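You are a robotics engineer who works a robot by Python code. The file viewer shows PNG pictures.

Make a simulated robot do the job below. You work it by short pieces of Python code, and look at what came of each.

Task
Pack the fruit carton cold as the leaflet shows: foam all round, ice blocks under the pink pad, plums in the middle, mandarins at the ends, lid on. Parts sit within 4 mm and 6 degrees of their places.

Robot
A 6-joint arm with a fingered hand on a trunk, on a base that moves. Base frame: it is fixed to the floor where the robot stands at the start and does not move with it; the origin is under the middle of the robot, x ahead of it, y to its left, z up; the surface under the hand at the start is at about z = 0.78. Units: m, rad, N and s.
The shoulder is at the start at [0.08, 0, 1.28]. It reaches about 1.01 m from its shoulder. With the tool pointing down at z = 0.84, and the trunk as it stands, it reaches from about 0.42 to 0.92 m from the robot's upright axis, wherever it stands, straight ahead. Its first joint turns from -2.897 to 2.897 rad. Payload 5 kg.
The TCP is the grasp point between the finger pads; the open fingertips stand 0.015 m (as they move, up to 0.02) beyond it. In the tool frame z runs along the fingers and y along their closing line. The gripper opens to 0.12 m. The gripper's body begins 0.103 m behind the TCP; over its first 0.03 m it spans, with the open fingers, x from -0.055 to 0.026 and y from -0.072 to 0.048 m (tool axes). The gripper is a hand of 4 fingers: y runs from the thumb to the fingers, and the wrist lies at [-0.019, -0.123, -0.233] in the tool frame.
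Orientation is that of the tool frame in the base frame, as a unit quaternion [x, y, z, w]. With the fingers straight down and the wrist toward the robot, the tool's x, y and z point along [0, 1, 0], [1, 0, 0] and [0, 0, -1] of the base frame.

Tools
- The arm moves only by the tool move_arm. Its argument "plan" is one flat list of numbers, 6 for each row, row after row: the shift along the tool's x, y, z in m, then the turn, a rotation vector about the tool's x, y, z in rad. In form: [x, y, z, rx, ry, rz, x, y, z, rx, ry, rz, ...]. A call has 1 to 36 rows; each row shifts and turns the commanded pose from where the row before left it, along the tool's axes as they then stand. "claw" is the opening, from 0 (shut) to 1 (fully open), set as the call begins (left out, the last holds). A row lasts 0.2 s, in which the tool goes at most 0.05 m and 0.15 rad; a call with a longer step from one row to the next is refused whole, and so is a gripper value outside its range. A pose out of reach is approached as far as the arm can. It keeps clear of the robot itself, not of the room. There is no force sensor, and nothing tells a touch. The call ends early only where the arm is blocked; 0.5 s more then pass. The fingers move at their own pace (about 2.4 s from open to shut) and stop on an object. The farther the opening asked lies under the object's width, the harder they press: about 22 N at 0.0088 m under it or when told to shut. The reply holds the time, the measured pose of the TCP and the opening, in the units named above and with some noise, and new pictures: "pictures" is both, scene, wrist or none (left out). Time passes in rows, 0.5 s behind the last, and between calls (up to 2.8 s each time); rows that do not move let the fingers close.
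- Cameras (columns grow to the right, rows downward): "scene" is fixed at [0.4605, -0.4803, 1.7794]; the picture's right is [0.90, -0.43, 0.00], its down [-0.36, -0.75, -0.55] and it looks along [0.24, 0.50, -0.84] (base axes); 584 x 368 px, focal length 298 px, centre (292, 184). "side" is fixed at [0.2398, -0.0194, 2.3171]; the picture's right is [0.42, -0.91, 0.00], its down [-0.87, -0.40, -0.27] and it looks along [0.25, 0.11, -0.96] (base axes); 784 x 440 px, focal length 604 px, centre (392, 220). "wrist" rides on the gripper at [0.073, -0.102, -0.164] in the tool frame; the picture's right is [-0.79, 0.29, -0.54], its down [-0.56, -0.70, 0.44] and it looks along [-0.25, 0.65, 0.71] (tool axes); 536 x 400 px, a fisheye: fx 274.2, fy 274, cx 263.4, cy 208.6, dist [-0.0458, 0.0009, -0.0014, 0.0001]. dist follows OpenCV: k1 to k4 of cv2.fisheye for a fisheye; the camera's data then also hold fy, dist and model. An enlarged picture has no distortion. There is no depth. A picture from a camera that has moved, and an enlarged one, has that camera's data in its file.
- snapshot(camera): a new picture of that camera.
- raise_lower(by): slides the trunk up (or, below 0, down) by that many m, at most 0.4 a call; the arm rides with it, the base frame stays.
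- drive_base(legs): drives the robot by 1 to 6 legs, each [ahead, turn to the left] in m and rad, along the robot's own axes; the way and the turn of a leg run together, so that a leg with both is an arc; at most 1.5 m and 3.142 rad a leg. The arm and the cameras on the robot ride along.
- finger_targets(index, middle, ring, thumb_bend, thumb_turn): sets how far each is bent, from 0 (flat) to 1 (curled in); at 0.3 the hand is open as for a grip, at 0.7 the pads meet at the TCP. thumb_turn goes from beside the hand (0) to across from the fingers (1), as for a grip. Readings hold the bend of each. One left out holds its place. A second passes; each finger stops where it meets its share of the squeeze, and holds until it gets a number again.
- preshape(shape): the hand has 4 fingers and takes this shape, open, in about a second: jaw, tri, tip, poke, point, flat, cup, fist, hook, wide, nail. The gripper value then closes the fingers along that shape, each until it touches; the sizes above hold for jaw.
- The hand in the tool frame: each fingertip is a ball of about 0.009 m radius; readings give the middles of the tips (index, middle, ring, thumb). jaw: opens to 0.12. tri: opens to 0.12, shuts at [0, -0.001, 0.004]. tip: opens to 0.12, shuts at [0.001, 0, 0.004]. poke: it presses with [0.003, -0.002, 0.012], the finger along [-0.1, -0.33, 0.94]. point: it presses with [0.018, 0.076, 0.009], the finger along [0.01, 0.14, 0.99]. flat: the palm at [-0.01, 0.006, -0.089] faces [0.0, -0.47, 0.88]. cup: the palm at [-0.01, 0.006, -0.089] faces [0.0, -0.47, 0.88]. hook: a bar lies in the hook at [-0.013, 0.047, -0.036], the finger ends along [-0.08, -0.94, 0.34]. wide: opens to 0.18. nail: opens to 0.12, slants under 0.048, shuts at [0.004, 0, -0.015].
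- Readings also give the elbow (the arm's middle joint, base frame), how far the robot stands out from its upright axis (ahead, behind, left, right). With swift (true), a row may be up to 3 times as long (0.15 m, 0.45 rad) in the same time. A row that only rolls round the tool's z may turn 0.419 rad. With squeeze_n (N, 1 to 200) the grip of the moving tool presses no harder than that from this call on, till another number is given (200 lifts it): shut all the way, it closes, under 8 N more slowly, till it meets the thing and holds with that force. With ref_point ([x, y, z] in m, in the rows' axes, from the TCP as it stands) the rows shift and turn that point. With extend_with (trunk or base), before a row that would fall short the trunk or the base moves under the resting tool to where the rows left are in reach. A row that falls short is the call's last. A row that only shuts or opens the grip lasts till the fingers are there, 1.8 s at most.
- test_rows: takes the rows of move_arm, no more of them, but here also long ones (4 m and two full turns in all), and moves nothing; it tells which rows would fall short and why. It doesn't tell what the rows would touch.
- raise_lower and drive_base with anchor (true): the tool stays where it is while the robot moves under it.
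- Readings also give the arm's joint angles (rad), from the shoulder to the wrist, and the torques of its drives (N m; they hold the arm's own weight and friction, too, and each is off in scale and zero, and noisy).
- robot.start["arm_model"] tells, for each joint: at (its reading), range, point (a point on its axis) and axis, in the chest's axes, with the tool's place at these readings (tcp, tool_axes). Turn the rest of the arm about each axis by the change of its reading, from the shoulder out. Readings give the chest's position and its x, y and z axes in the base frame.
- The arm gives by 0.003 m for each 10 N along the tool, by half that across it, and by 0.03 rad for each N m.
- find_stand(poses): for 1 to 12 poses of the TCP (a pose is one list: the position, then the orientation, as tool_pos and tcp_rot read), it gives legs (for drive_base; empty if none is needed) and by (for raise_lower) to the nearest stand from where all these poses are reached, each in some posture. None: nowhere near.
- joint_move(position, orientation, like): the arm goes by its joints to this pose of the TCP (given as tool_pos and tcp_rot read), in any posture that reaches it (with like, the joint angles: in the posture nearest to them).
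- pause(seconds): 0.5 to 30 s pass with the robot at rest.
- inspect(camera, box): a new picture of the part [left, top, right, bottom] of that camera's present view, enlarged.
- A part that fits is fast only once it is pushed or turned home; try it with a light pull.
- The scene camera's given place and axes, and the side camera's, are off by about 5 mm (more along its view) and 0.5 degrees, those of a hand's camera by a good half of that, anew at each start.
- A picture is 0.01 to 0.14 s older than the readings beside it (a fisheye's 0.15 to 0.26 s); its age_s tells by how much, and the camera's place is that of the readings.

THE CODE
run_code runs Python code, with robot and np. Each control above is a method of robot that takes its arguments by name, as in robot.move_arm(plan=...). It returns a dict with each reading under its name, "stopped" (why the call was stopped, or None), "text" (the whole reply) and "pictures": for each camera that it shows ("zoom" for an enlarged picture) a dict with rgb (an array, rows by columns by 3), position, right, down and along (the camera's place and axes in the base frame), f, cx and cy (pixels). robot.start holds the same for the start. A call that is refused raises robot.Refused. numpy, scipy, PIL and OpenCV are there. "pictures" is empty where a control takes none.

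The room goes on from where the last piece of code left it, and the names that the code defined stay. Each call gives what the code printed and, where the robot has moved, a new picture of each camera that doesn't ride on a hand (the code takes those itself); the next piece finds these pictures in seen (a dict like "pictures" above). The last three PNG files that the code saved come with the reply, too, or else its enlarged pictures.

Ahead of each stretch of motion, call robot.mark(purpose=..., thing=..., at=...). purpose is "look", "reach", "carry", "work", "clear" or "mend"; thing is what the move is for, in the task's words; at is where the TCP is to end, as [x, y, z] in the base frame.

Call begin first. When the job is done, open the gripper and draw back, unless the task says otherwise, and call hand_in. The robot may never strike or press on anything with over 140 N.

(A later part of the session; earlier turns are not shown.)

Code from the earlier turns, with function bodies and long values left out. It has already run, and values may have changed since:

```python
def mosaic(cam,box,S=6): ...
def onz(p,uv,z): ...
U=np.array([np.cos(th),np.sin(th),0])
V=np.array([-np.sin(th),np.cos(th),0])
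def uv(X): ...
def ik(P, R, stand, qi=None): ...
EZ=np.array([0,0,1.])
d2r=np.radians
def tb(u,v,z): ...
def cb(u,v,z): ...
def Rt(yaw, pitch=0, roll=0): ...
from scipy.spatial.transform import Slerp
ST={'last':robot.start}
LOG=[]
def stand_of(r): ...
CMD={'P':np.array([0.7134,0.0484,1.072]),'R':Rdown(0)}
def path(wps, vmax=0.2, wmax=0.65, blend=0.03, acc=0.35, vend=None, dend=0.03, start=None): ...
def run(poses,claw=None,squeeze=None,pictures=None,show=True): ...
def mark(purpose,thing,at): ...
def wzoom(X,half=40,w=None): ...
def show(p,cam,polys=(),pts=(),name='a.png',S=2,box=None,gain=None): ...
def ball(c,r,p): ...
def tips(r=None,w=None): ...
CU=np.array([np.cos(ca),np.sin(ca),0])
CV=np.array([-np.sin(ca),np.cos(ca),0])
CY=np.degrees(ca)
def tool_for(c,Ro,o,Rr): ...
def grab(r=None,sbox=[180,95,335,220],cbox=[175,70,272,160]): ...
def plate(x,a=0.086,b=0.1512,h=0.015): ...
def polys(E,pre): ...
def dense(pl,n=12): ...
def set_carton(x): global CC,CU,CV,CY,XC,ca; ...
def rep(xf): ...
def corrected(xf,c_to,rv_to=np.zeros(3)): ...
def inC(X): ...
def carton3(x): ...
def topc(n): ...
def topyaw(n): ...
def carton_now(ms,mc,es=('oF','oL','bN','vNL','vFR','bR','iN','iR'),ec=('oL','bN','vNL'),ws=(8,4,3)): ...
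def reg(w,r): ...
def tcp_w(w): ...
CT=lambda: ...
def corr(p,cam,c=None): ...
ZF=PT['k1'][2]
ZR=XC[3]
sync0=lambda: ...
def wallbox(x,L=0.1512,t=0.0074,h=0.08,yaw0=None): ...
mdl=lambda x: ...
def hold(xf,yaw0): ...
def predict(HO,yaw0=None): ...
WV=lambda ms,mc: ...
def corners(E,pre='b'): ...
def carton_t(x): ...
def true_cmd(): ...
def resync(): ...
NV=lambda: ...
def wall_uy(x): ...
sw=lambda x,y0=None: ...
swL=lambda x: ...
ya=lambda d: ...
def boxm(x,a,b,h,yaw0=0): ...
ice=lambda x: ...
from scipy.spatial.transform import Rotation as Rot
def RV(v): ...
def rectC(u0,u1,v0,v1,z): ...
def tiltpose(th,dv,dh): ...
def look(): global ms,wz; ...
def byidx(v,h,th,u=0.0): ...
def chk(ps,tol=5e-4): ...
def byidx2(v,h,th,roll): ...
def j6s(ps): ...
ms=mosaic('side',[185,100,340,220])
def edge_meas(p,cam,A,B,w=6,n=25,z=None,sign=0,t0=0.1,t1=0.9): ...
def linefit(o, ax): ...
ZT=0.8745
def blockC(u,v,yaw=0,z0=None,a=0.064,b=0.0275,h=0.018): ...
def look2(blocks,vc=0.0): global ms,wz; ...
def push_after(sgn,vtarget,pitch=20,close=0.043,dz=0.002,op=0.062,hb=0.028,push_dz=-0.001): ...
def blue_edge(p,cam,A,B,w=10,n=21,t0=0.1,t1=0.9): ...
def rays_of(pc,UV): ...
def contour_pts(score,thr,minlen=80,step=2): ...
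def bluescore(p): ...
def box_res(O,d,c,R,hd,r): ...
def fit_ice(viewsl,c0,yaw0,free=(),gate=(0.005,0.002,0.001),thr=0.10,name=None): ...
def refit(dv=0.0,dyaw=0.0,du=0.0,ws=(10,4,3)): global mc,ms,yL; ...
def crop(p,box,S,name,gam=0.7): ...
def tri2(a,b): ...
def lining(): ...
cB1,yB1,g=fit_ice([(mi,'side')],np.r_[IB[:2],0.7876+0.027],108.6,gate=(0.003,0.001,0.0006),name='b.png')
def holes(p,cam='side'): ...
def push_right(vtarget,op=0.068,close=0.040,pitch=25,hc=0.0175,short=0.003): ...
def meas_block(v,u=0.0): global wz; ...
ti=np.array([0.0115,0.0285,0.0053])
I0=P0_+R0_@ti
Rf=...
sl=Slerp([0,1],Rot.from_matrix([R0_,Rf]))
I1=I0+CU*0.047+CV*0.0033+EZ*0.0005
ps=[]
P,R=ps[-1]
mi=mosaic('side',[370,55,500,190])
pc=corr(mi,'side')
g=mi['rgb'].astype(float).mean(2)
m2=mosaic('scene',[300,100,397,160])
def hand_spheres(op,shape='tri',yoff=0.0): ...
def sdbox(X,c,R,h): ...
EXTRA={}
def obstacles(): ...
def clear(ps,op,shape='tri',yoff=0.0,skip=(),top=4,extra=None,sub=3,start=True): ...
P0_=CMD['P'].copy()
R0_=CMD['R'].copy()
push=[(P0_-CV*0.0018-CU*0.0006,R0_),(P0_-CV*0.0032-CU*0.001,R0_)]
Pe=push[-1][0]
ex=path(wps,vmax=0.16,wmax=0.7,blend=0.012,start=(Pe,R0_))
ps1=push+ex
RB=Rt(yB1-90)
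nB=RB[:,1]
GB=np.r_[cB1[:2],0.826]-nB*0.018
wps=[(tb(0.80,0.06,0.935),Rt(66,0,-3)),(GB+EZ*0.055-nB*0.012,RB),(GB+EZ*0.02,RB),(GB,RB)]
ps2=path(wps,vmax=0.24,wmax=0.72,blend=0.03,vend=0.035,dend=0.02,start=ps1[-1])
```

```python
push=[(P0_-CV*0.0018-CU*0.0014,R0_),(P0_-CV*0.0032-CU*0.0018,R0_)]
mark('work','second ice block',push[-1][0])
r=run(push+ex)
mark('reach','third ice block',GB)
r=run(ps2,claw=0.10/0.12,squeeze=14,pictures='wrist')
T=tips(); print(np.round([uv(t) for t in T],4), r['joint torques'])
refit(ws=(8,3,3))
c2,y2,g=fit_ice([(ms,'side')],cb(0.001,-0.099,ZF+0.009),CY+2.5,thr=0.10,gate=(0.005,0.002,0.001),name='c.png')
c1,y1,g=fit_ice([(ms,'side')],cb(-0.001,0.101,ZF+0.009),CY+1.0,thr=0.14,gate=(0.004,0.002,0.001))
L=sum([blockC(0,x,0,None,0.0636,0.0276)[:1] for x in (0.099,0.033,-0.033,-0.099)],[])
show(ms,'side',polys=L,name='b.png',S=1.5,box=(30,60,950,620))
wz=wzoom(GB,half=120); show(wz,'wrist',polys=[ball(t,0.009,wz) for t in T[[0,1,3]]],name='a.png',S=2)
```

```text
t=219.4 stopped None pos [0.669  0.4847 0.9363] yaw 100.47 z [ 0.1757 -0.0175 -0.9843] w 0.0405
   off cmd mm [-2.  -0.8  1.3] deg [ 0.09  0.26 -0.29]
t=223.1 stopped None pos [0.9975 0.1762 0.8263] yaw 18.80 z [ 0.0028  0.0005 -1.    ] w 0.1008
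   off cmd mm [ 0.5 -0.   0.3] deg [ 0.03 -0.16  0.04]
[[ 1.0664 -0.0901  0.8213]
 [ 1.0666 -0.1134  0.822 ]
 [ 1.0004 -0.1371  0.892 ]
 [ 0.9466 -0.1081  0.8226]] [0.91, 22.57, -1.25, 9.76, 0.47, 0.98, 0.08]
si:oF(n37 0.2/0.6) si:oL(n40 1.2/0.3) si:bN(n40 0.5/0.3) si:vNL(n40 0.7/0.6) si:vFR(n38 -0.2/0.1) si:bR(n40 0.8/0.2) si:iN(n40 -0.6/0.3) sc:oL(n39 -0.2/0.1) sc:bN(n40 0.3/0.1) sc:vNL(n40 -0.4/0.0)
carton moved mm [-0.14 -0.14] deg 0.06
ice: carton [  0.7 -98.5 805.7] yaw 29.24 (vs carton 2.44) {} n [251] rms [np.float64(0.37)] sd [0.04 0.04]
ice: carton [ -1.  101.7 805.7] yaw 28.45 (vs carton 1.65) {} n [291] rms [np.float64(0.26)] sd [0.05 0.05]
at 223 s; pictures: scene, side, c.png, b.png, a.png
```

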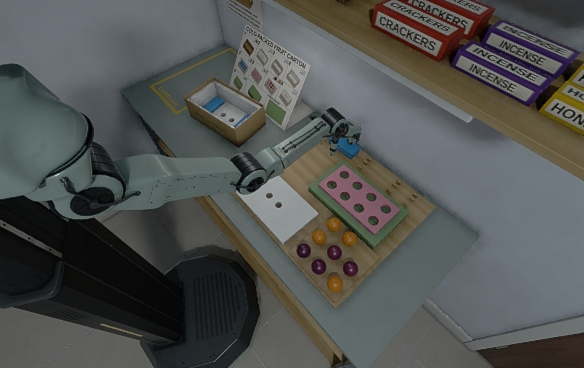

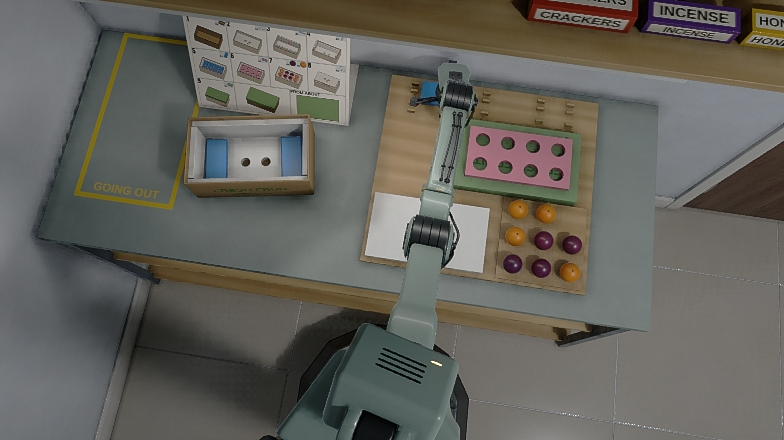

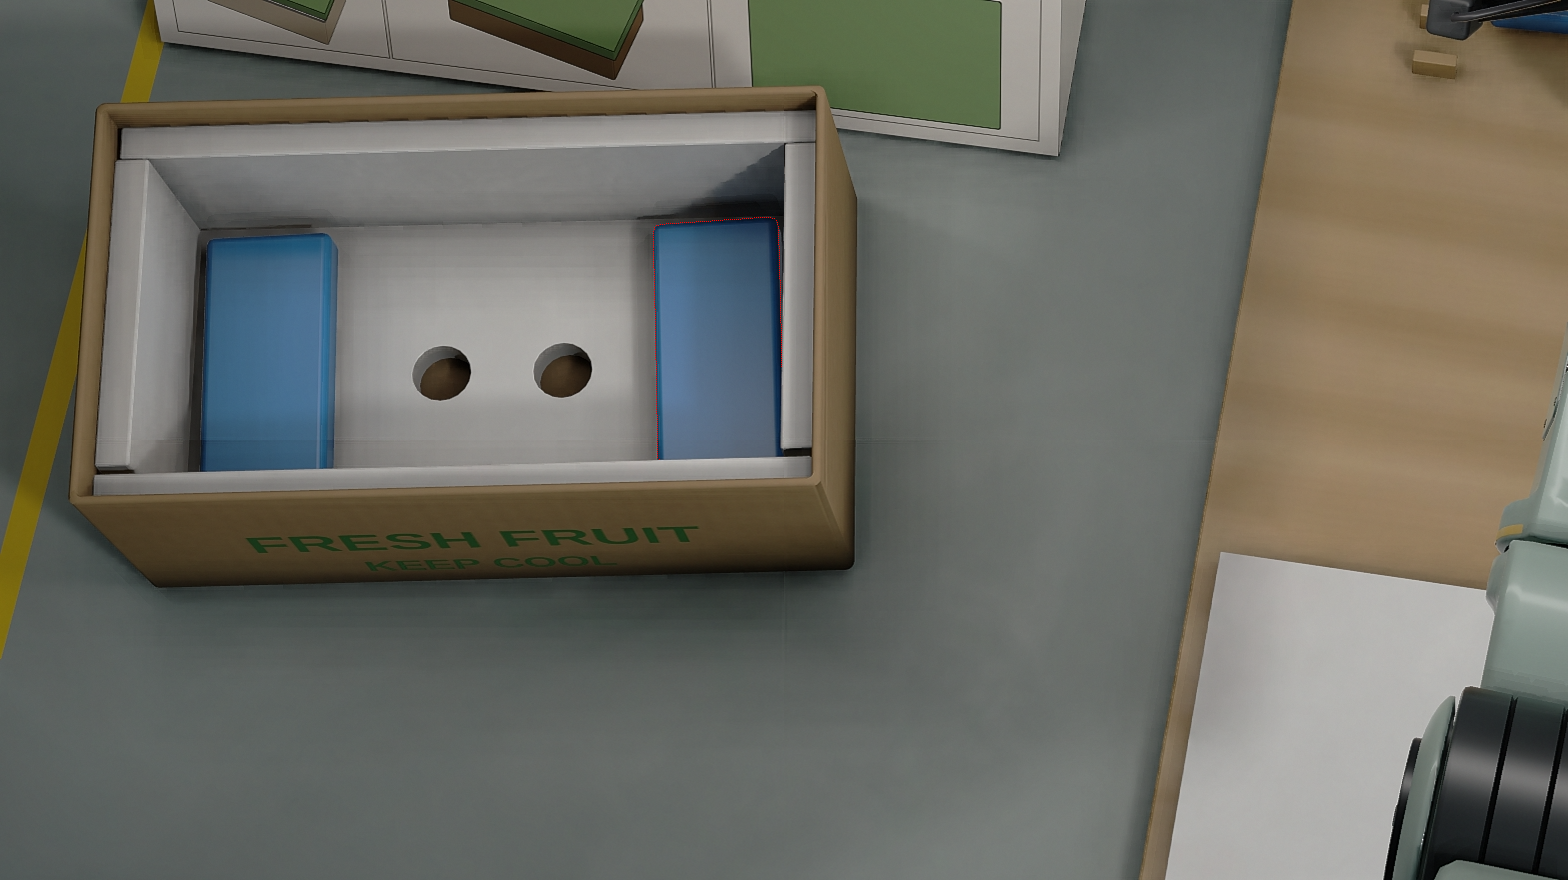

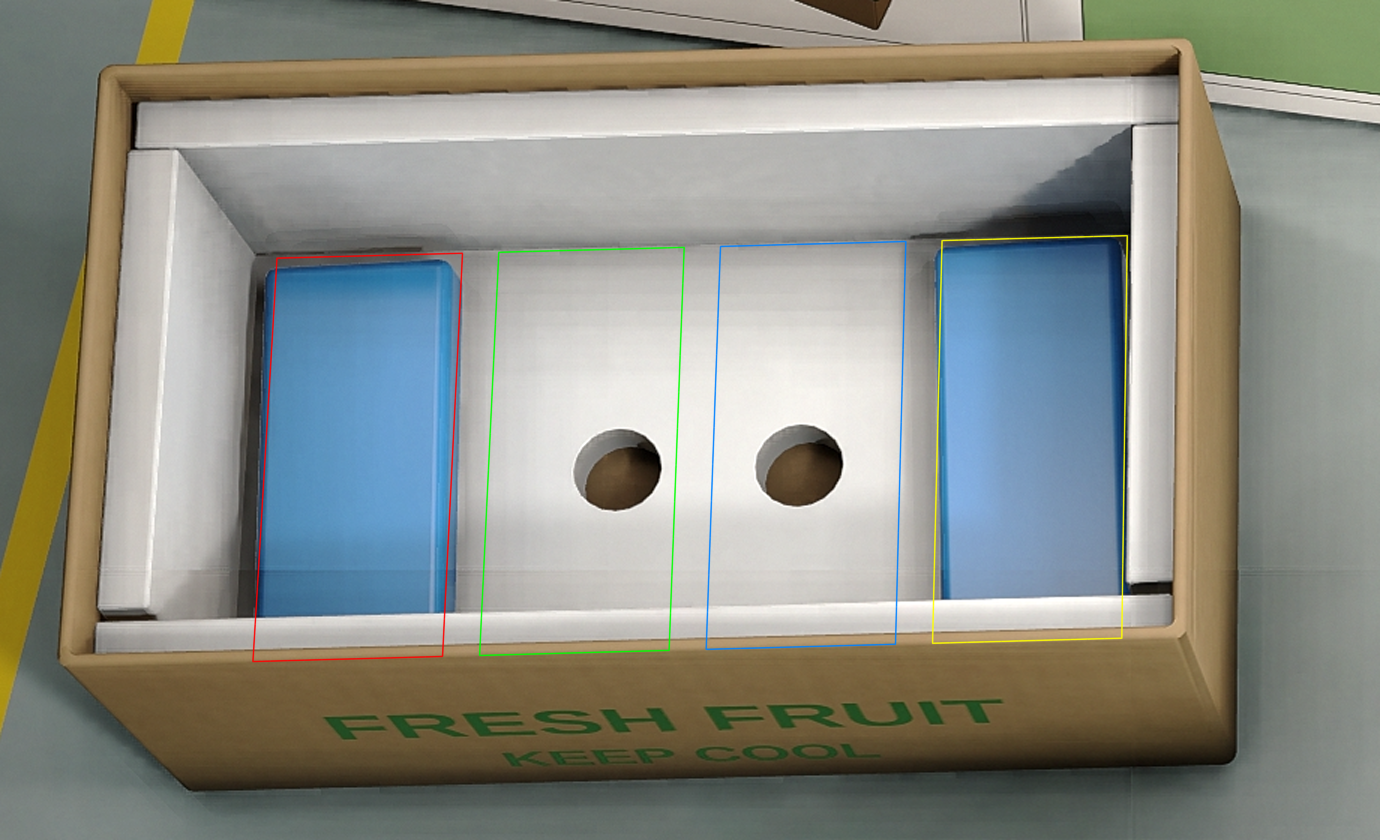

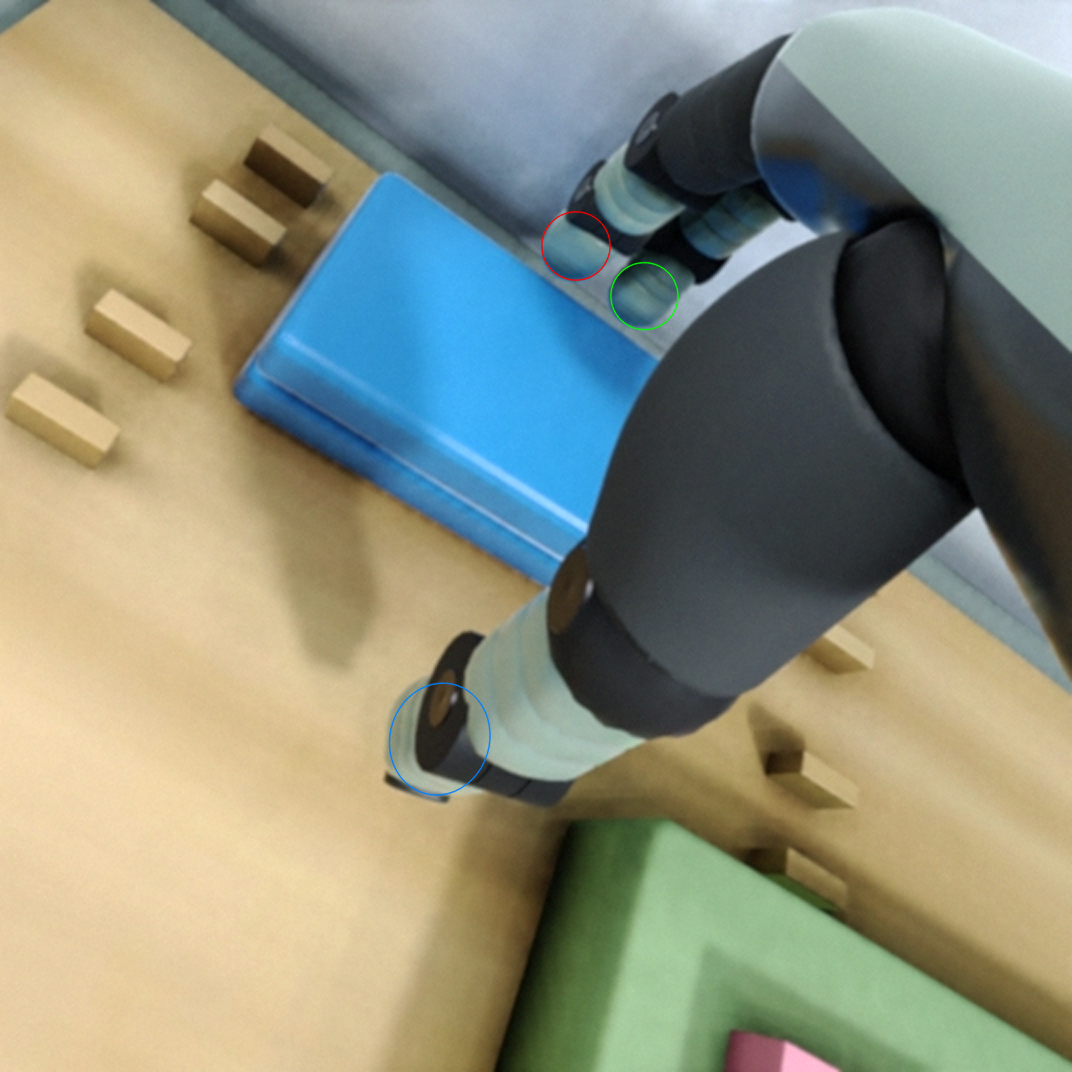

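```python
resync()
r=run([(CMD['P'].copy(),CMD['R'].copy())],claw=0.0,squeeze=14); print(r['fingertips'], r['joint torques'])
wz=wzoom(GB,half=120); T=tips()
yo=(np.mean([r['fingertips'][0][1],r['fingertips'][1][1]])+r['fingertips'][3][1])/2; print(yo)
c0=np.array(r['tool_pos'])+RB[:,1]*yo; c0[2]=0.8146
show(wz,'wrist',polys=[dense(np.array([c0+RB@np.array([a*0.0636,b*0.0276,-0.009]) for a,b in ((1,1),(1,-1),(-1,-1),(-1,1),(1,1))]))],name='a.png',S=2)
m2=mosaic('scene',[300,100,397,160]); crop(m2,(0,0,m2['rgb'].shape[1],m2['rgb'].shape[0]),2,'b.png',0.7)
```

```text
24 true - mine mm [-0.4 -0.3 -0.2] deg [0.02 0.05 0.01]
t=225.8 stopped None pos [0.9979 0.1762 0.8265] yaw 18.80 z [ 0.0028  0.0005 -1.    ] w 0.048
   off cmd mm [1.3 0.2 0.7] deg [ 0.01 -0.21  0.04]
[[0.0105, 0.032, 0.0047], [-0.0114, 0.0316, 0.0055], [-0.0332, -0.0082, -0.072], [0.0001, -0.0371, 0.0044]] [0.41, 22.82, -1.34, 9.55, 0.37, 0.76, 0.14]
-0.0026499999999999996
at 226 s; pictures: scene, side, a.png, b.png
```

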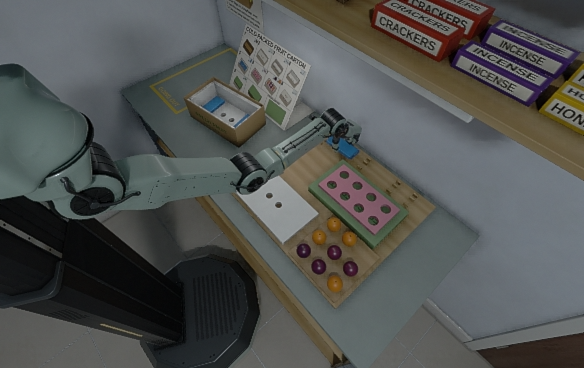

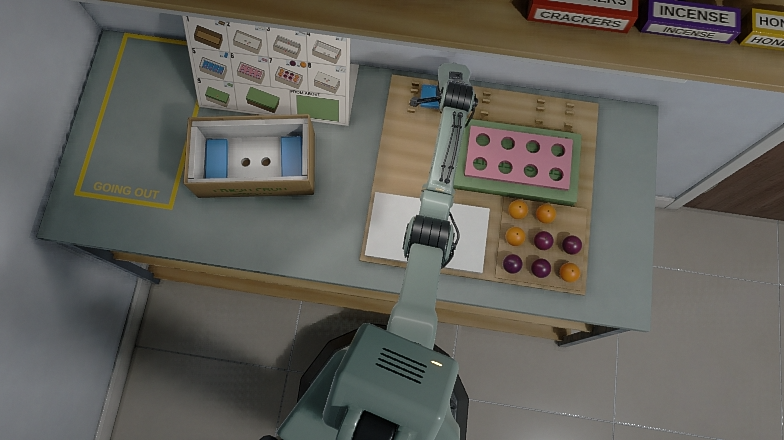

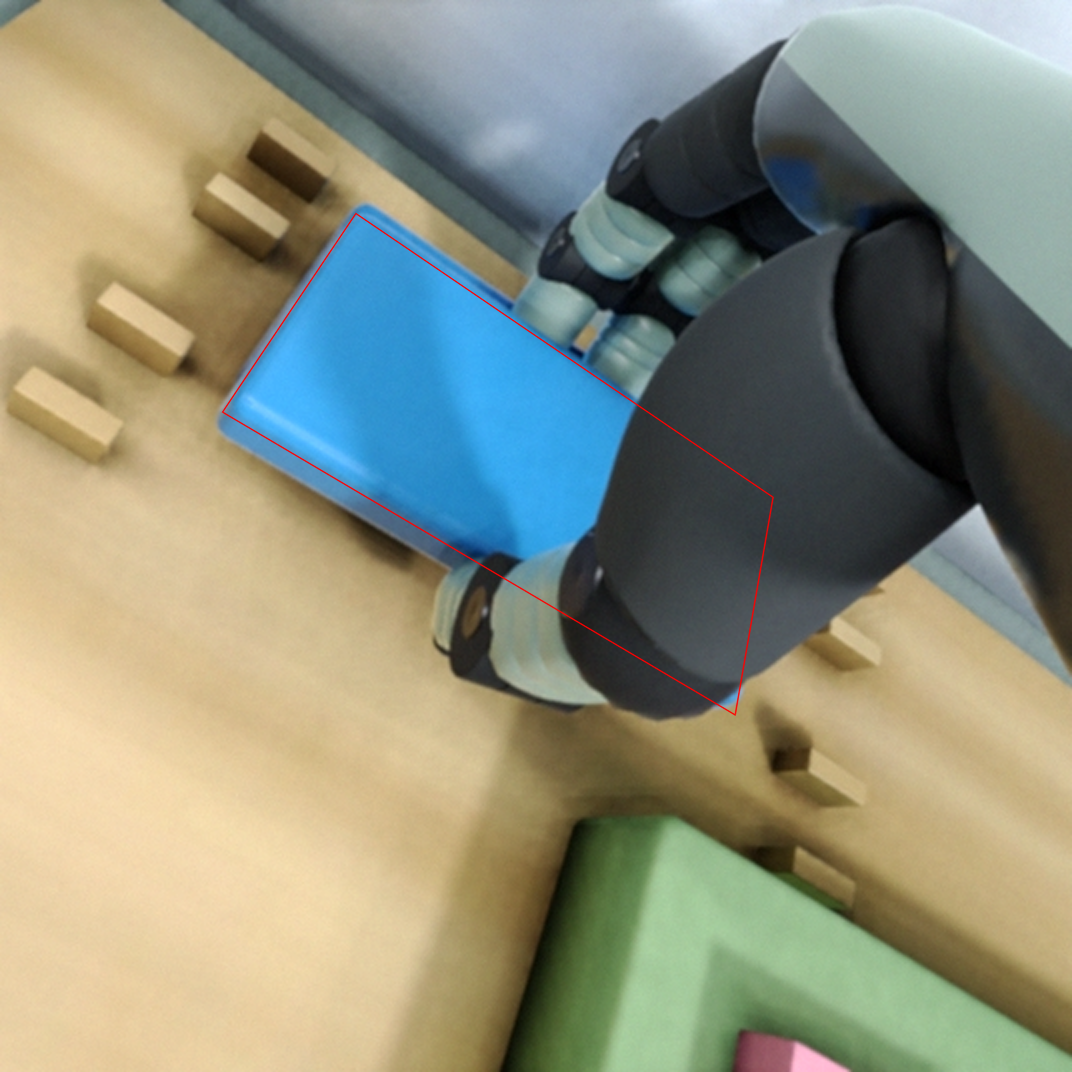

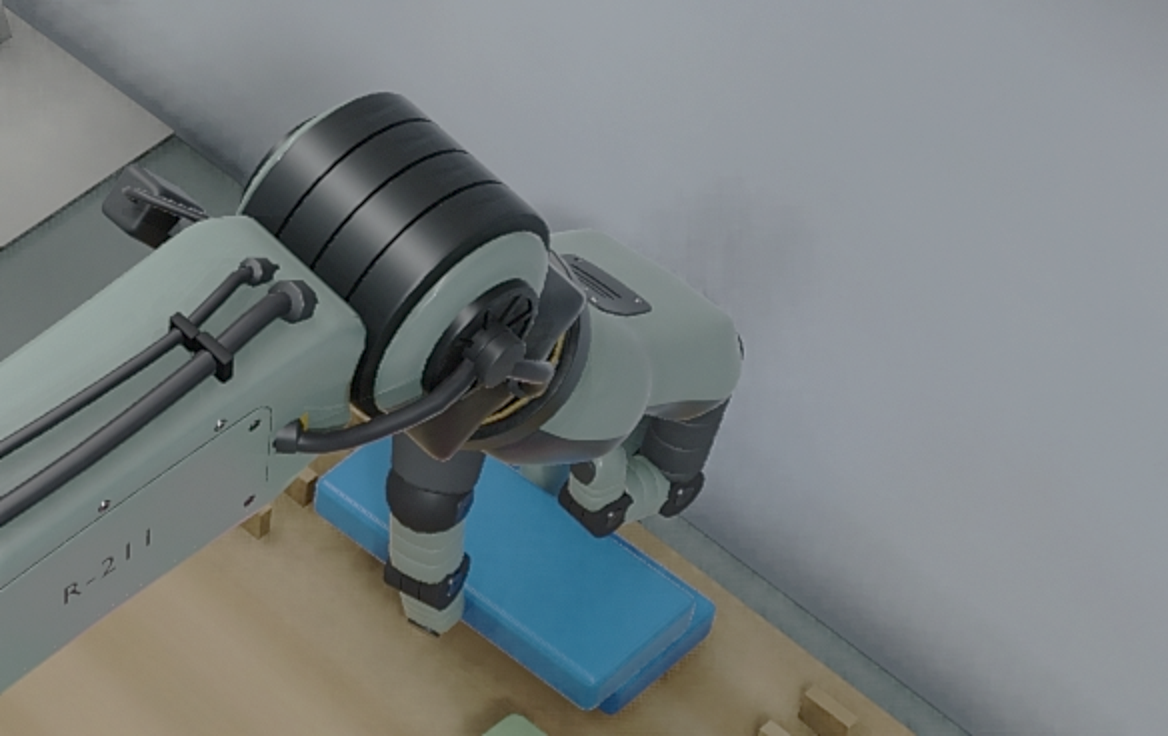

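```python
RC_=np.c_[CU,CV,EZ]
EXTRA.update(e1=(c1,RC_,np.array([.0636,.0276,.009])),e2=(c2,RC_,np.array([.0636,.029,.009])))
def held_box(a,b,z0,z1,yo=0.0,r=2):
    return {'h%d'%i:(x,y+yo,z,r) for i,(x,y,z) in enumerate([(sx*(a-r/1000),sy*(b-r/1000),zz) for sx in (-1,0,1) for sy in (-1,1) for zz in (z0+r/1000,z1-r/1000)])}
Rc=Rt(CY+90)
P0_=CMD['P'].copy()
S3=cb(0.0,-0.0125,ZF+0.0212)
wps=[(P0_+EZ*0.03-nB*0.005,RB),(tb(0.86,-0.01,0.925),Rt(55,0,0)),(cb(0.005,-0.17,0.938),Rt(CY+76,0,-3)),(cb(0,-0.025,0.93),Rc),(S3+EZ*0.07,Rc),(S3,Rc)]
ps=path(wps,vmax=0.22,wmax=0.65,blend=0.03,vend=0.025,dend=0.015)
chk(ps); HB=held_box(0.0636,0.0276,0.002,0.020,-0.0026)
m=clear(ps,0.05,yoff=-0.002,extra=HB,skip=('floor',),top=6); assert m>3
mark('carry','third ice block',S3)
r=run(ps,pictures='wrist')
print(np.round([inC(t) for t in tips()],1).tolist(), r['joint torques'], r['fingertips'])
_=meas_block(-0.015)
```

```text
rows 23 err 0.0000 j6 1.78 elbow bend 0.84 elbow z 1.00
clearance mm: [('h9', 'fN', np.float64(7.9), 17), ('h8', 'fN', np.float64(7.9), 22), ('h11', 'fN', np.float64(7.9), 22), ('h10', 'fN', np.float64(7.9), 22), ('h3', 'fF', np.float64(8.4), 17), ('h2', 'fF', np.float64(8.4), 18)]
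t=230.9 stopped None pos [0.6265 0.5489 0.8168] yaw 116.82 z [ 0.0005 -0.0019 -1.    ] w 0.0484
   off cmd mm [-0.6 -1.1 -1.1] deg [-0.11 -0.03  0.02]
[[-11.6, 18.8, 812.0], [10.3, 18.4, 811.2], [33.2, -17.9, 895.4], [-1.1, -50.3, 812.5]] [0.15, 22.24, -1.57, 9.63, 2.06, 0.26, 0.17] [[0.0105, 0.032, 0.0047], [-0.0114, 0.0316, 0.0055], [-0.0342, -0.0048, -0.0786], [0.0001, -0.0371, 0.0044]]
si:oF(n27 0.2/0.7) si:oL(n40 0.9/0.2) si:bN(n37 0.5/0.2) si:vNL(n40 0.9/0.6) si:vFR(n24 -1.0/1.2) si:bR(n11 1.9/0.6) si:iN(n39 -0.7/0.3) sc:oL(n34 -0.3/0.3) sc:bN(n21 0.3/0.2) sc:vNL(n40 -0.4/0.0)
carton moved mm [0.   0.09] deg -0.03
ice: carton [  0.  -13.8 805.7] yaw 24.95 (vs carton -1.82) {} n [109] rms [np.float64(0.52)] sd [9.12 4.24]
ice: carton [ -0.2 -14.5 807.1] yaw 27.08 (vs carton 0.31) {'z': np.float64(807.1)} n [210] rms [np.float64(0.2)] sd [0.07 0.12]
reading - cmd [-1.  -0.7 -1.1]
at 231 s; pictures: scene, side, b.png, a.png
```

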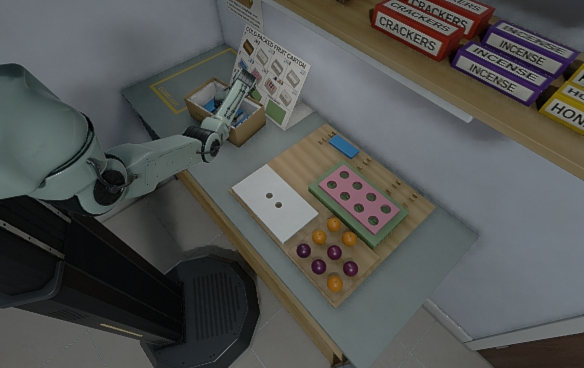

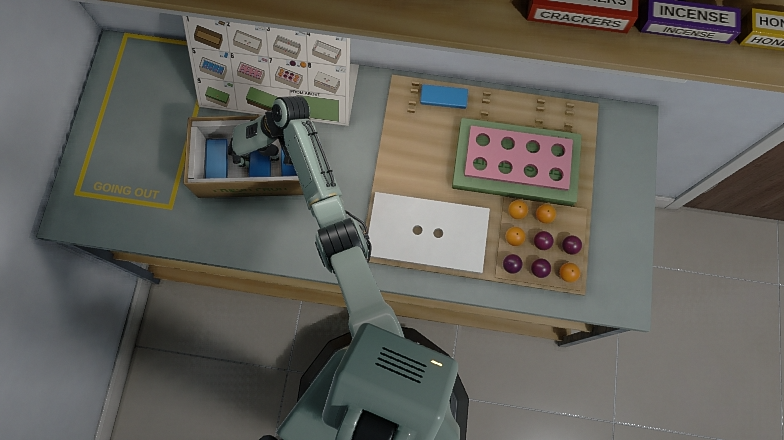

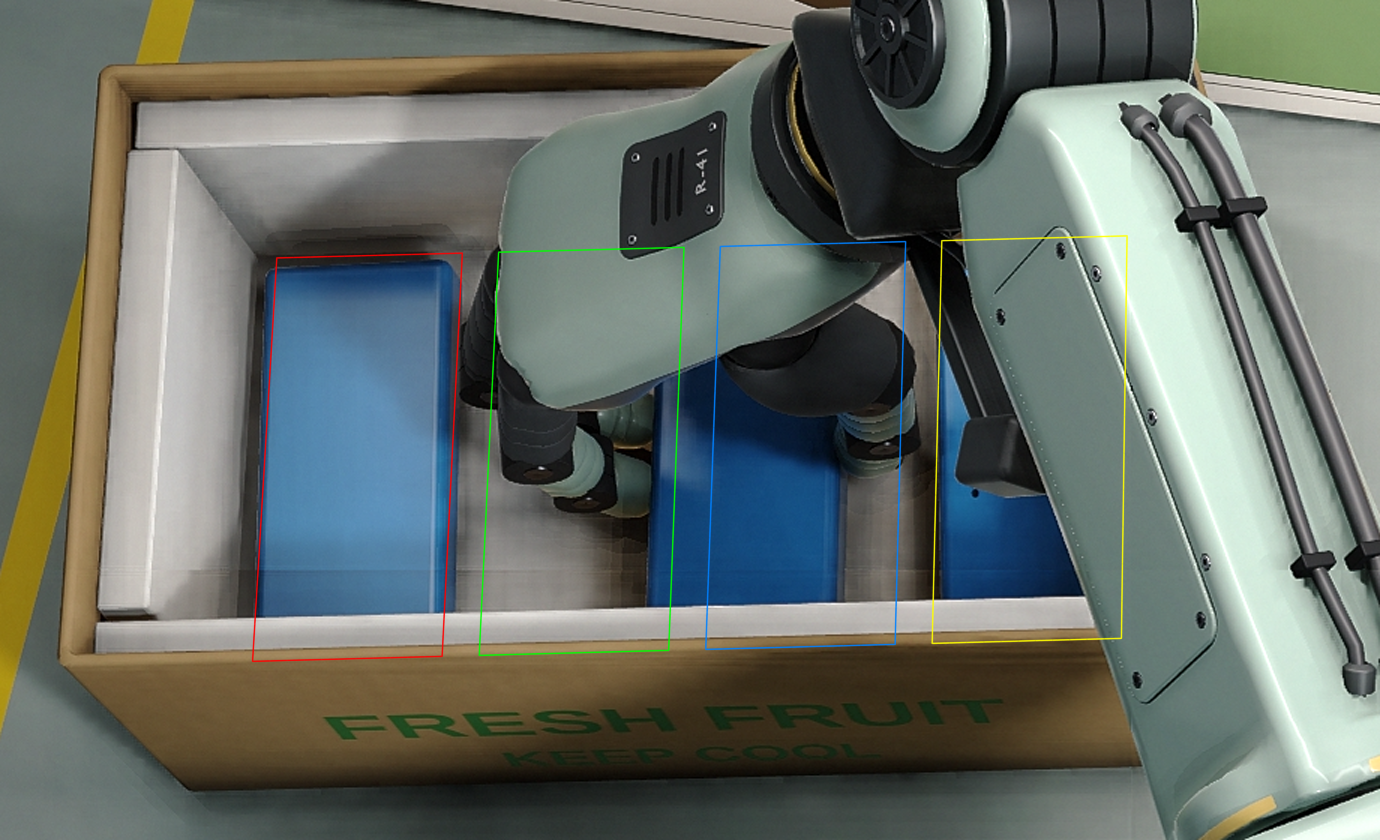

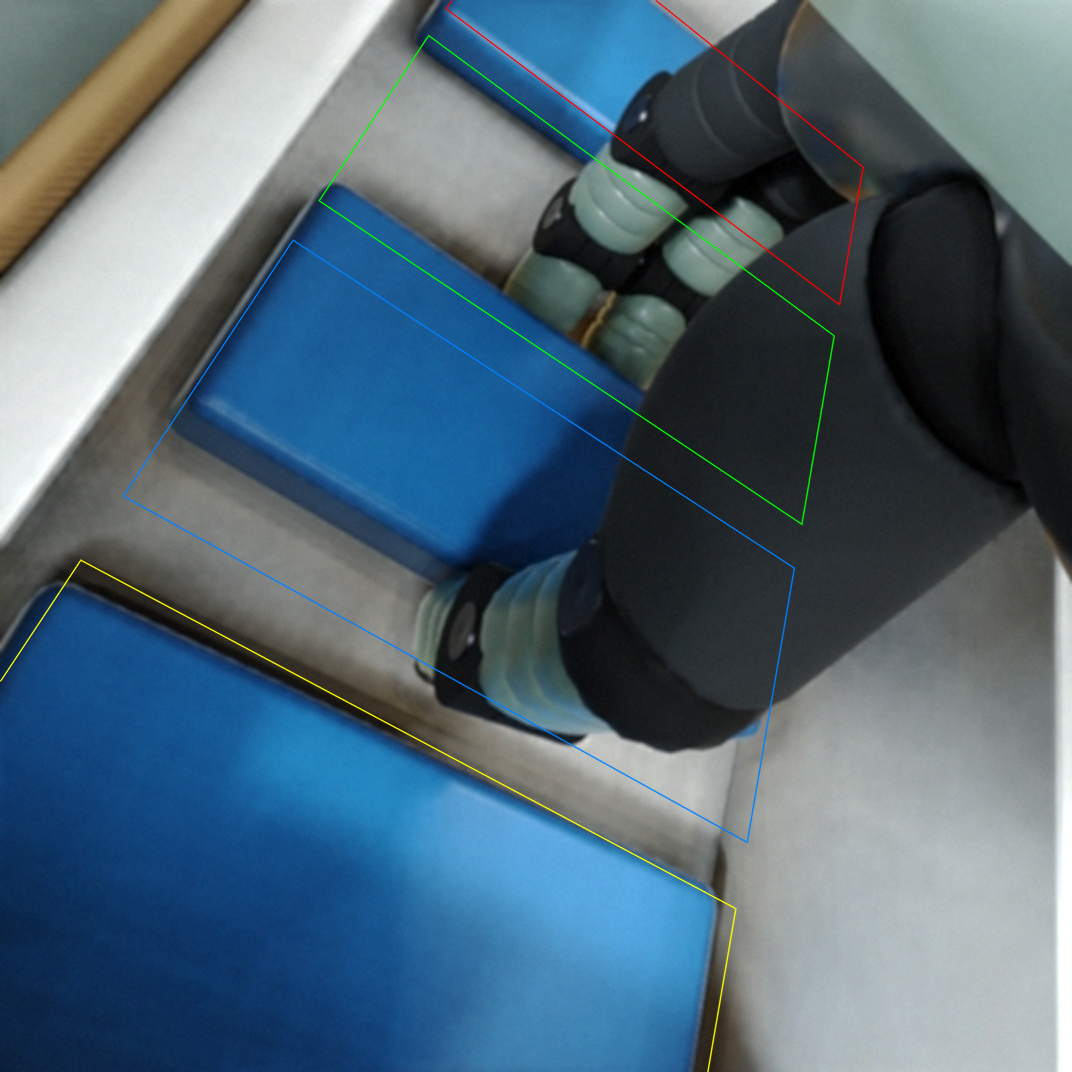

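```python
P0=CMD['P'].copy(); R0=CMD['R'].copy(); op=0.066
tp=np.array([0,op/2+0.009,0.005]); C=P0+R0@tp; C1=C.copy(); C1[2]=ZF+0.0178
d=(-0.0328+0.0367)-inC(C1)[1]/1000
ps=[(P0-EZ*0.001,R0),(P0-EZ*0.001,R0)]
for s,t in ((0.15,0),(0.45,0),(0.75,0.05),(0.95,0.2),(1,0.45),(1,0.72),(1,0.92),(1,1)):
    R=RV(-EZ*d2r(2*s))@RV(-CU*d2r(17*s))@R0; ps.append((C+(C1-C)*min(1,2*s)+CV*d*t-R@tp,R))
chk(ps); m=clear(ps,op,skip=('floor',),top=5); assert m>1.5
mark('work','third ice block',ps[-1][0])
r=run(ps,claw=op/0.12)
print(np.round([inC(t) for t in tips()],1).tolist(), r['fingertips'])
_=meas_block(-0.033)
```

```text
rows 10 err 0.0000 j6 1.58 elbow bend 0.80 elbow z 1.02
clearance mm: [('ttip', 'e2', np.float64(6.0), 0), ('tnail', 'e2', np.float64(6.2), 2), ('tIP', 'e2', np.float64(13.0), 1), ('mnail', 'table', np.float64(17.4), 1), ('inail', 'table', np.float64(18.7), 0)]
t=234.3 stopped None pos [0.6345 0.5287 0.8306] yaw 114.60 z [ 0.1213 -0.2591 -0.9582] w 0.0653
   off cmd mm [-1.4 -0.9 -1. ] deg [ 0.4   0.03 -0.16]
[[-13.9, 4.0, 813.9], [9.7, 3.6, 814.1], [30.0, -24.9, 896.8], [-5.0, -77.1, 840.2]] [[0.0124, 0.0417, 0.005], [-0.0112, 0.0421, 0.0047], [-0.0328, -0.0081, -0.0666], [0.0004, -0.0432, 0.0029]]
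si:oF(n26 0.6/0.4) si:oL(n40 0.6/0.2) si:bN(n35 0.6/0.4) si:vNL(n40 0.8/0.5) si:vFR(n39 0.0/0.1) si:bR(n30 1.1/0.4) si:iN(n34 -0.5/0.3) sc:oL(n40 0.8/0.1) sc:bN(n24 0.5/0.4) sc:vNL(n40 -0.6/0.0)
carton moved mm [0.05 0.05] deg -0.07
ice: carton [  0.  -32.  805.7] yaw 25.08 (vs carton -1.62) {} n [75] rms [np.float64(0.2)] sd [9.1  4.26]
ice: carton [ -1.4 -31.7 803.1] yaw 25.32 (vs carton -1.37) {'z': np.float64(803.12)} n [216] rms [np.float64(0.31)] sd [0.06 0.09]
reading - cmd [-1.7 -0.2 -1. ]
at 234 s; pictures: scene, side, b.png, a.png
```

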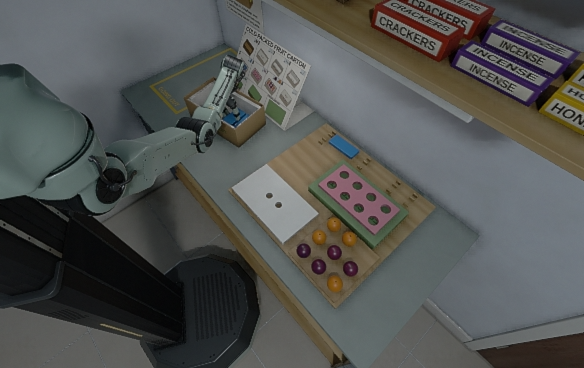

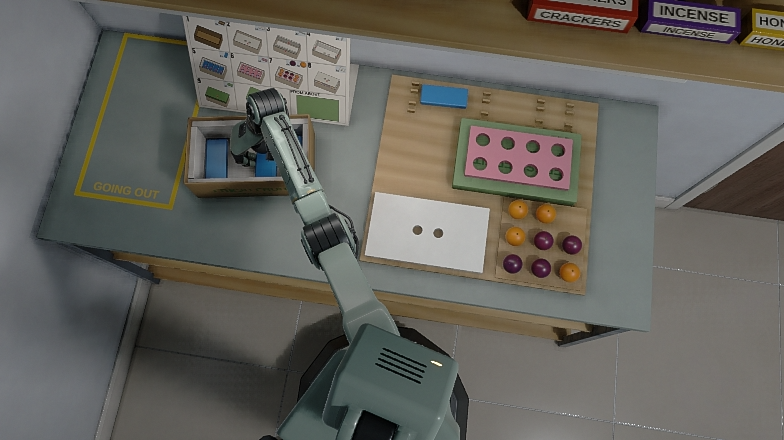

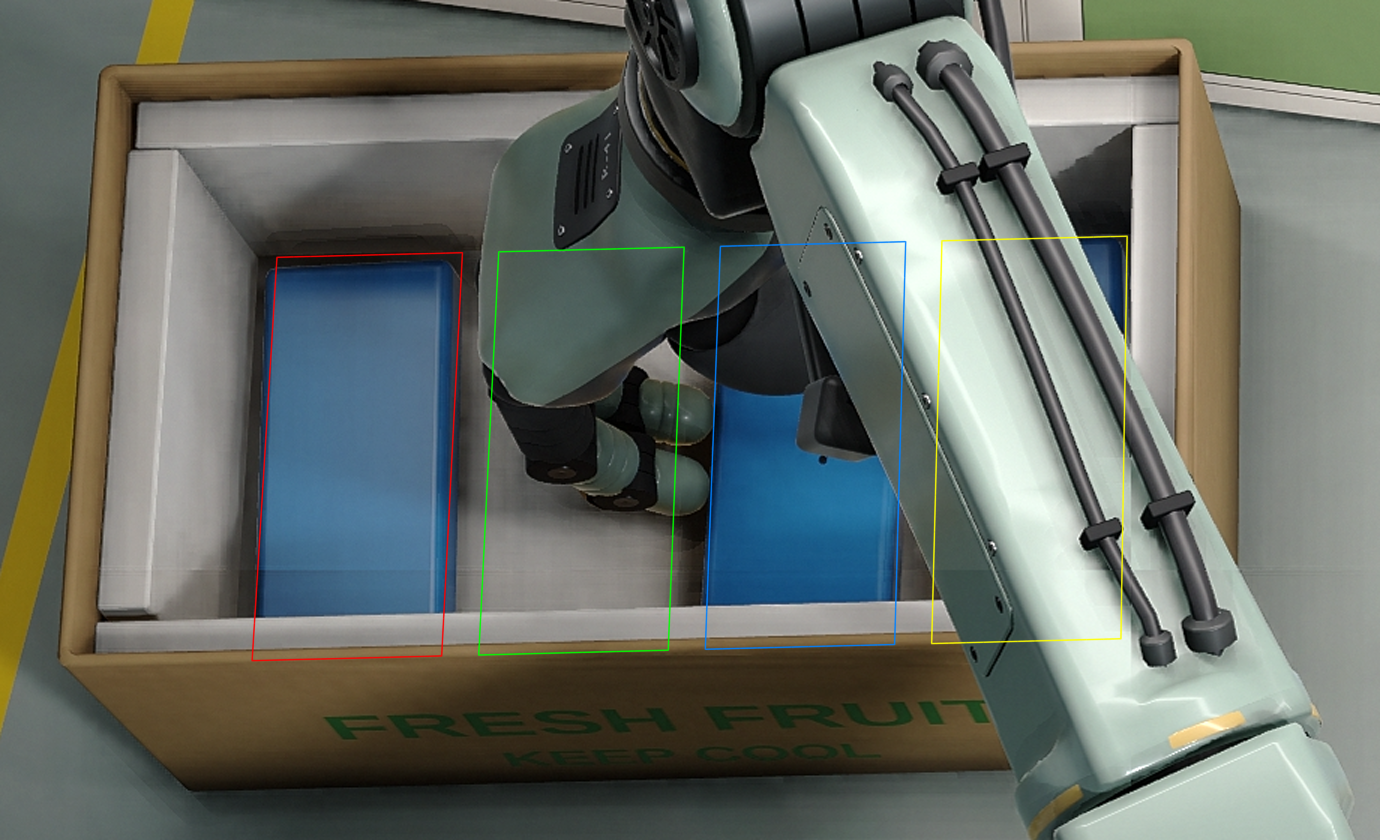

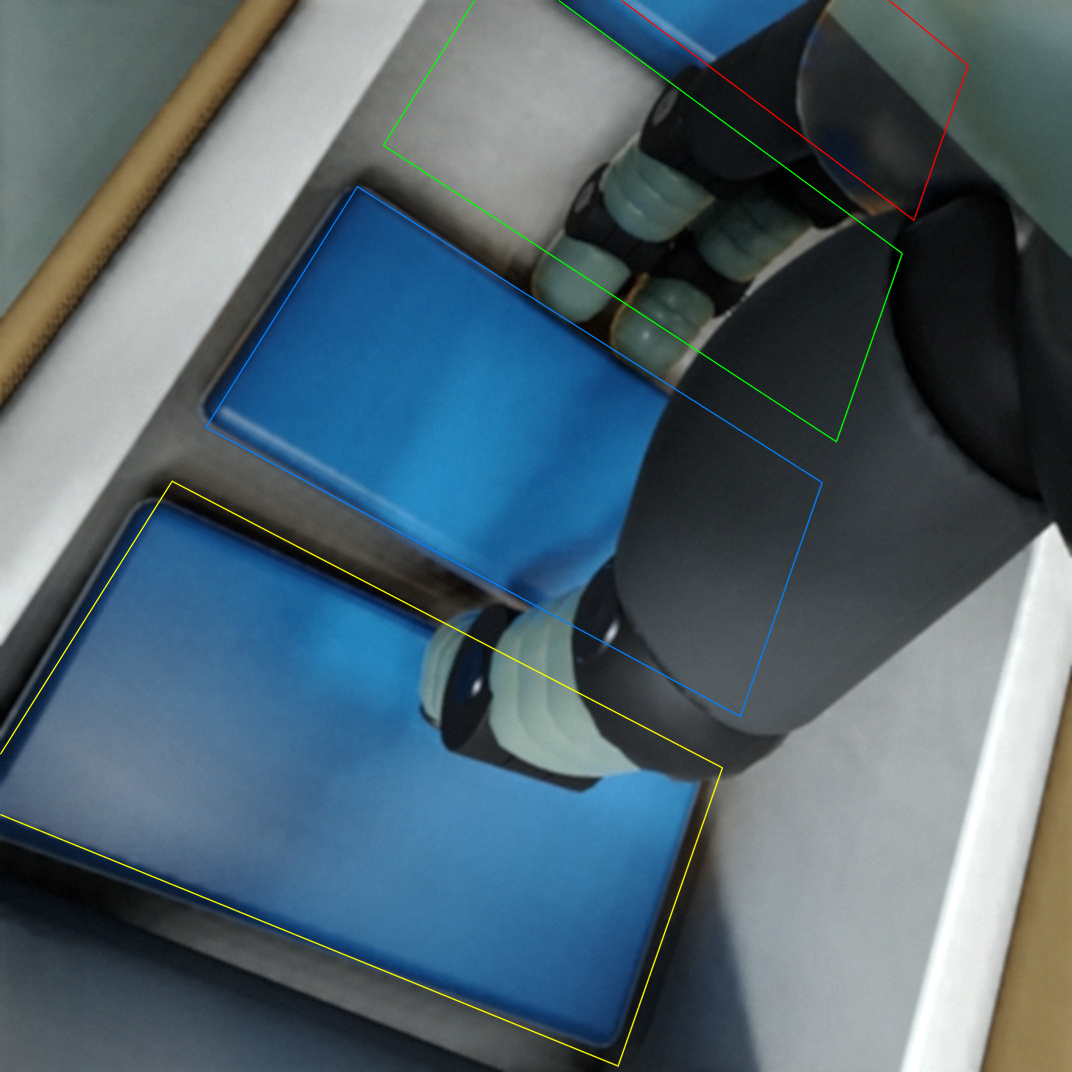

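```python
mi=mosaic('side',[370,55,500,190])
cB2,yB2,g=fit_ice([(mi,'side')],np.r_[cB1[:2],0.7966],yB1,gate=(0.006,0.002,0.001)); print(uv(cB2))
c3=cb(-0.0005,-0.0323,ZF+0.009); EXTRA['e3']=(c3,np.c_[CU,CV,EZ],np.array([.0636,.0285,.009]))
RB=Rt(yB2-90); nB=RB[:,1]
sh=uv(cB2)[0]-1.007
GB=np.r_[cB2[:2],0.7876+0.0200]-nB*sh
P0=CMD['P'].copy(); R0=CMD['R'].copy()
wps=[(P0+EZ*0.03+CV*0.004,R0),(cb(0,-0.04,0.925),Rt(CY+86,6,-5)),(cb(0.01,-0.17,0.935),Rt(CY+68,0,-5)),(tb(0.84,0.02,0.92),Rt(58,0,-2)),(GB+EZ*0.055-nB*0.012,RB),(GB+EZ*0.02,RB),(GB,RB)]
ps=path(wps,vmax=0.24,wmax=0.72,blend=0.028,vend=0.035,dend=0.02); chk(ps)
ops=[min(0.10,0.066+0.012*(i+1)) for i in range(len(ps))]
m=clear(ps,ops,skip=('floor','e3'),top=5); assert m>3
mark('reach','fourth ice block',GB)
r=run(ps,claw=0.10/0.12,squeeze=14,pictures='wrist')
T=tips(); print(np.round([uv(t) for t in T],4), r['joint torques'])
refit(ws=(8,3,3))
c3,y3,g=fit_ice([(ms,'side')],c3,CY-1.5,thr=0.14,gate=(0.004,0.002,0.001))
wz=wzoom(GB,half=120); show(wz,'wrist',polys=[ball(t,0.009,wz) for t in T[[0,1,3]]],name='a.png',S=2)
```

```text
ice: carton [ 180.3 -515.3  796.6] yaw 108.74 (vs carton 82.04) {} n [386] rms [np.float64(0.16)] sd [0.03 0.06]
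[ 1.025  -0.1037  0.7966]
rows 21 err 0.0461 j6 1.87 elbow bend 0.13 elbow z 0.98
Traceback (most recent call last):
  File "code150", line 9, in <module>
    ps=path(wps,vmax=0.24,wmax=0.72,blend=0.028,vend=0.035,dend=0.02); chk(ps)
                                                                       ~~~^^^^
  File "code109", line 11, in chk
    assert worst<tol and j6<1.995, 'out of reach'
           ^^^^^^^^^^^^^^^^^^^^^^
AssertionError: out of reach
at 234 s; pictures: 869_zoom.png, 870_zoom.png
```

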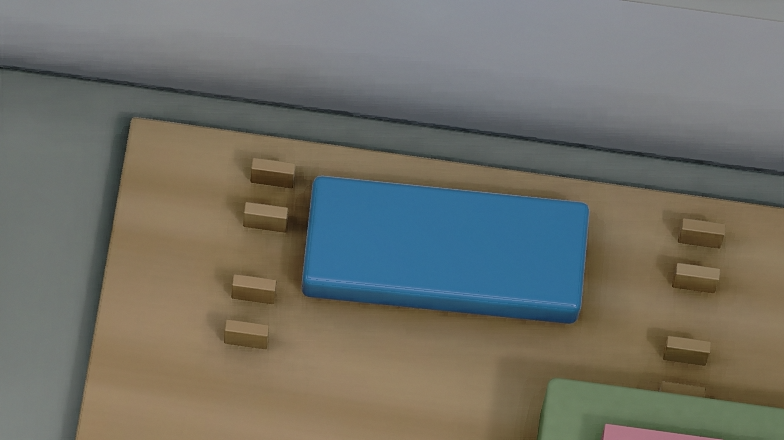

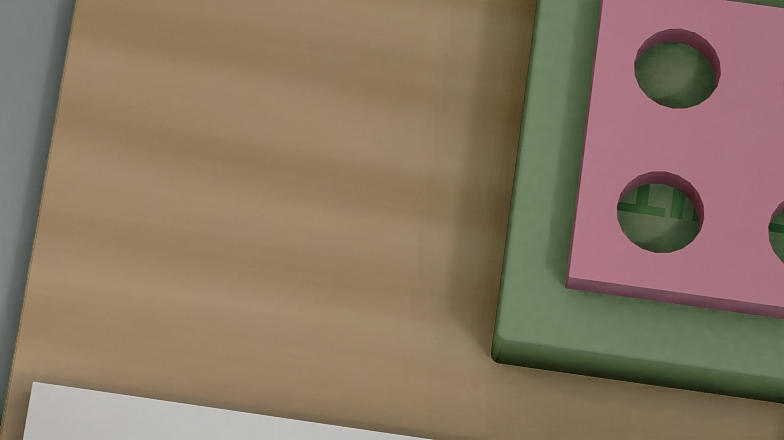

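```python
print(ST['last']['chest position'],[ (r['clock'],r['chest position'][2]) for r in LOG[-22:] if 'chest position' in r])
st=stand_of(ST['last']); q=np.array(ST['last']['joint angles'])
for P,R in ps:
    q,e,el,wr=ik(P,R,st,q); print(np.round(uv(P),3),np.round(q,2),round(e,4))
```

```text
[0.1669, -0.0166, 1.319] [(168.6, 1.3198), (170.3, 1.3185), (172.6, 1.3199), (180.3, 1.3199), (188.3, 1.3194), (195.3, 1.3184), (197.0, 1.3184), (198.8, 1.3199), (202.0, 1.319), (202.9, 1.319), (205.0, 1.319), (205.8, 1.319), (206.5, 1.319), (210.5, 1.319), (213.6, 1.319), (215.3, 1.319), (217.1, 1.319), (219.4, 1.319), (223.1, 1.319), (225.8, 1.319), (230.9, 1.319), (234.3, 1.319)]
[0.757 0.335 0.839] [-1.32  0.62  0.    1.24 -0.57 -1.55  1.03] 0.0
[0.757 0.337 0.86 ] [-1.31  0.63  0.    1.29 -0.56 -1.58  1.02] 0.0
[0.758 0.334 0.893] [-1.3   0.6   0.    1.43 -0.53 -1.61  1.  ] 0.0
[0.764 0.313 0.925] [-1.25  0.56  0.    1.59 -0.48 -1.65  1.02] 0.0
[0.776 0.268 0.93 ] [-1.19  0.52  0.    1.67 -0.48 -1.68  1.07] 0.0
[0.788 0.224 0.933] [-1.12  0.5   0.    1.73 -0.48 -1.71  1.11] 0.0
[0.799 0.18  0.933] [-1.06  0.48  0.    1.75 -0.5  -1.75  1.17] 0.0
[0.809 0.14  0.93 ] [-1.01  0.48  0.    1.75 -0.53 -1.79  1.24] 0.0
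[0.82  0.1   0.927] [-0.96  0.49  0.    1.73 -0.56 -1.82  1.31] 0.0
[0.83  0.06  0.923] [-0.9   0.5   0.    1.71 -0.58 -1.85  1.37] 0.0
[0.843 0.023 0.919] [-0.85  0.52  0.    1.65 -0.6  -1.87  1.45] 0.0
[ 0.871 -0.005  0.909] [-0.8   0.59  0.    1.51 -0.61 -1.85  1.57] 0.0
[ 0.902 -0.03   0.897] [-0.75  0.67  0.    1.31 -0.61 -1.82  1.7 ] 0.0
[ 0.934 -0.056  0.885] [-0.71  0.78  0.    1.07 -0.6  -1.76  1.86] 0.0
[ 0.965 -0.081  0.874] [-0.67  0.94  0.    0.73 -0.59 -1.67  2.04] 0.0
[ 0.991 -0.101  0.859] [-0.64  1.21  0.    0.13 -0.58 -1.43  2.29] 0.0154
[ 1.003 -0.105  0.838] [-0.63  1.19  0.    0.13 -0.57 -1.41  2.31] 0.033
[ 1.005 -0.105  0.827] [-0.63  1.17  0.    0.13 -0.56 -1.39  2.32] 0.0383
[ 1.006 -0.105  0.82 ] [-0.63  1.17  0.    0.13 -0.56 -1.38  2.32] 0.0412
[ 1.007 -0.105  0.813] [-0.63  1.16  0.    0.13 -0.56 -1.37  2.32] 0.0439
[ 1.007 -0.105  0.808] [-0.63  1.15  0.    0.13 -0.56 -1.37  2.33] 0.0461
at 234 s; pictures: none, as the robot has not moved
```

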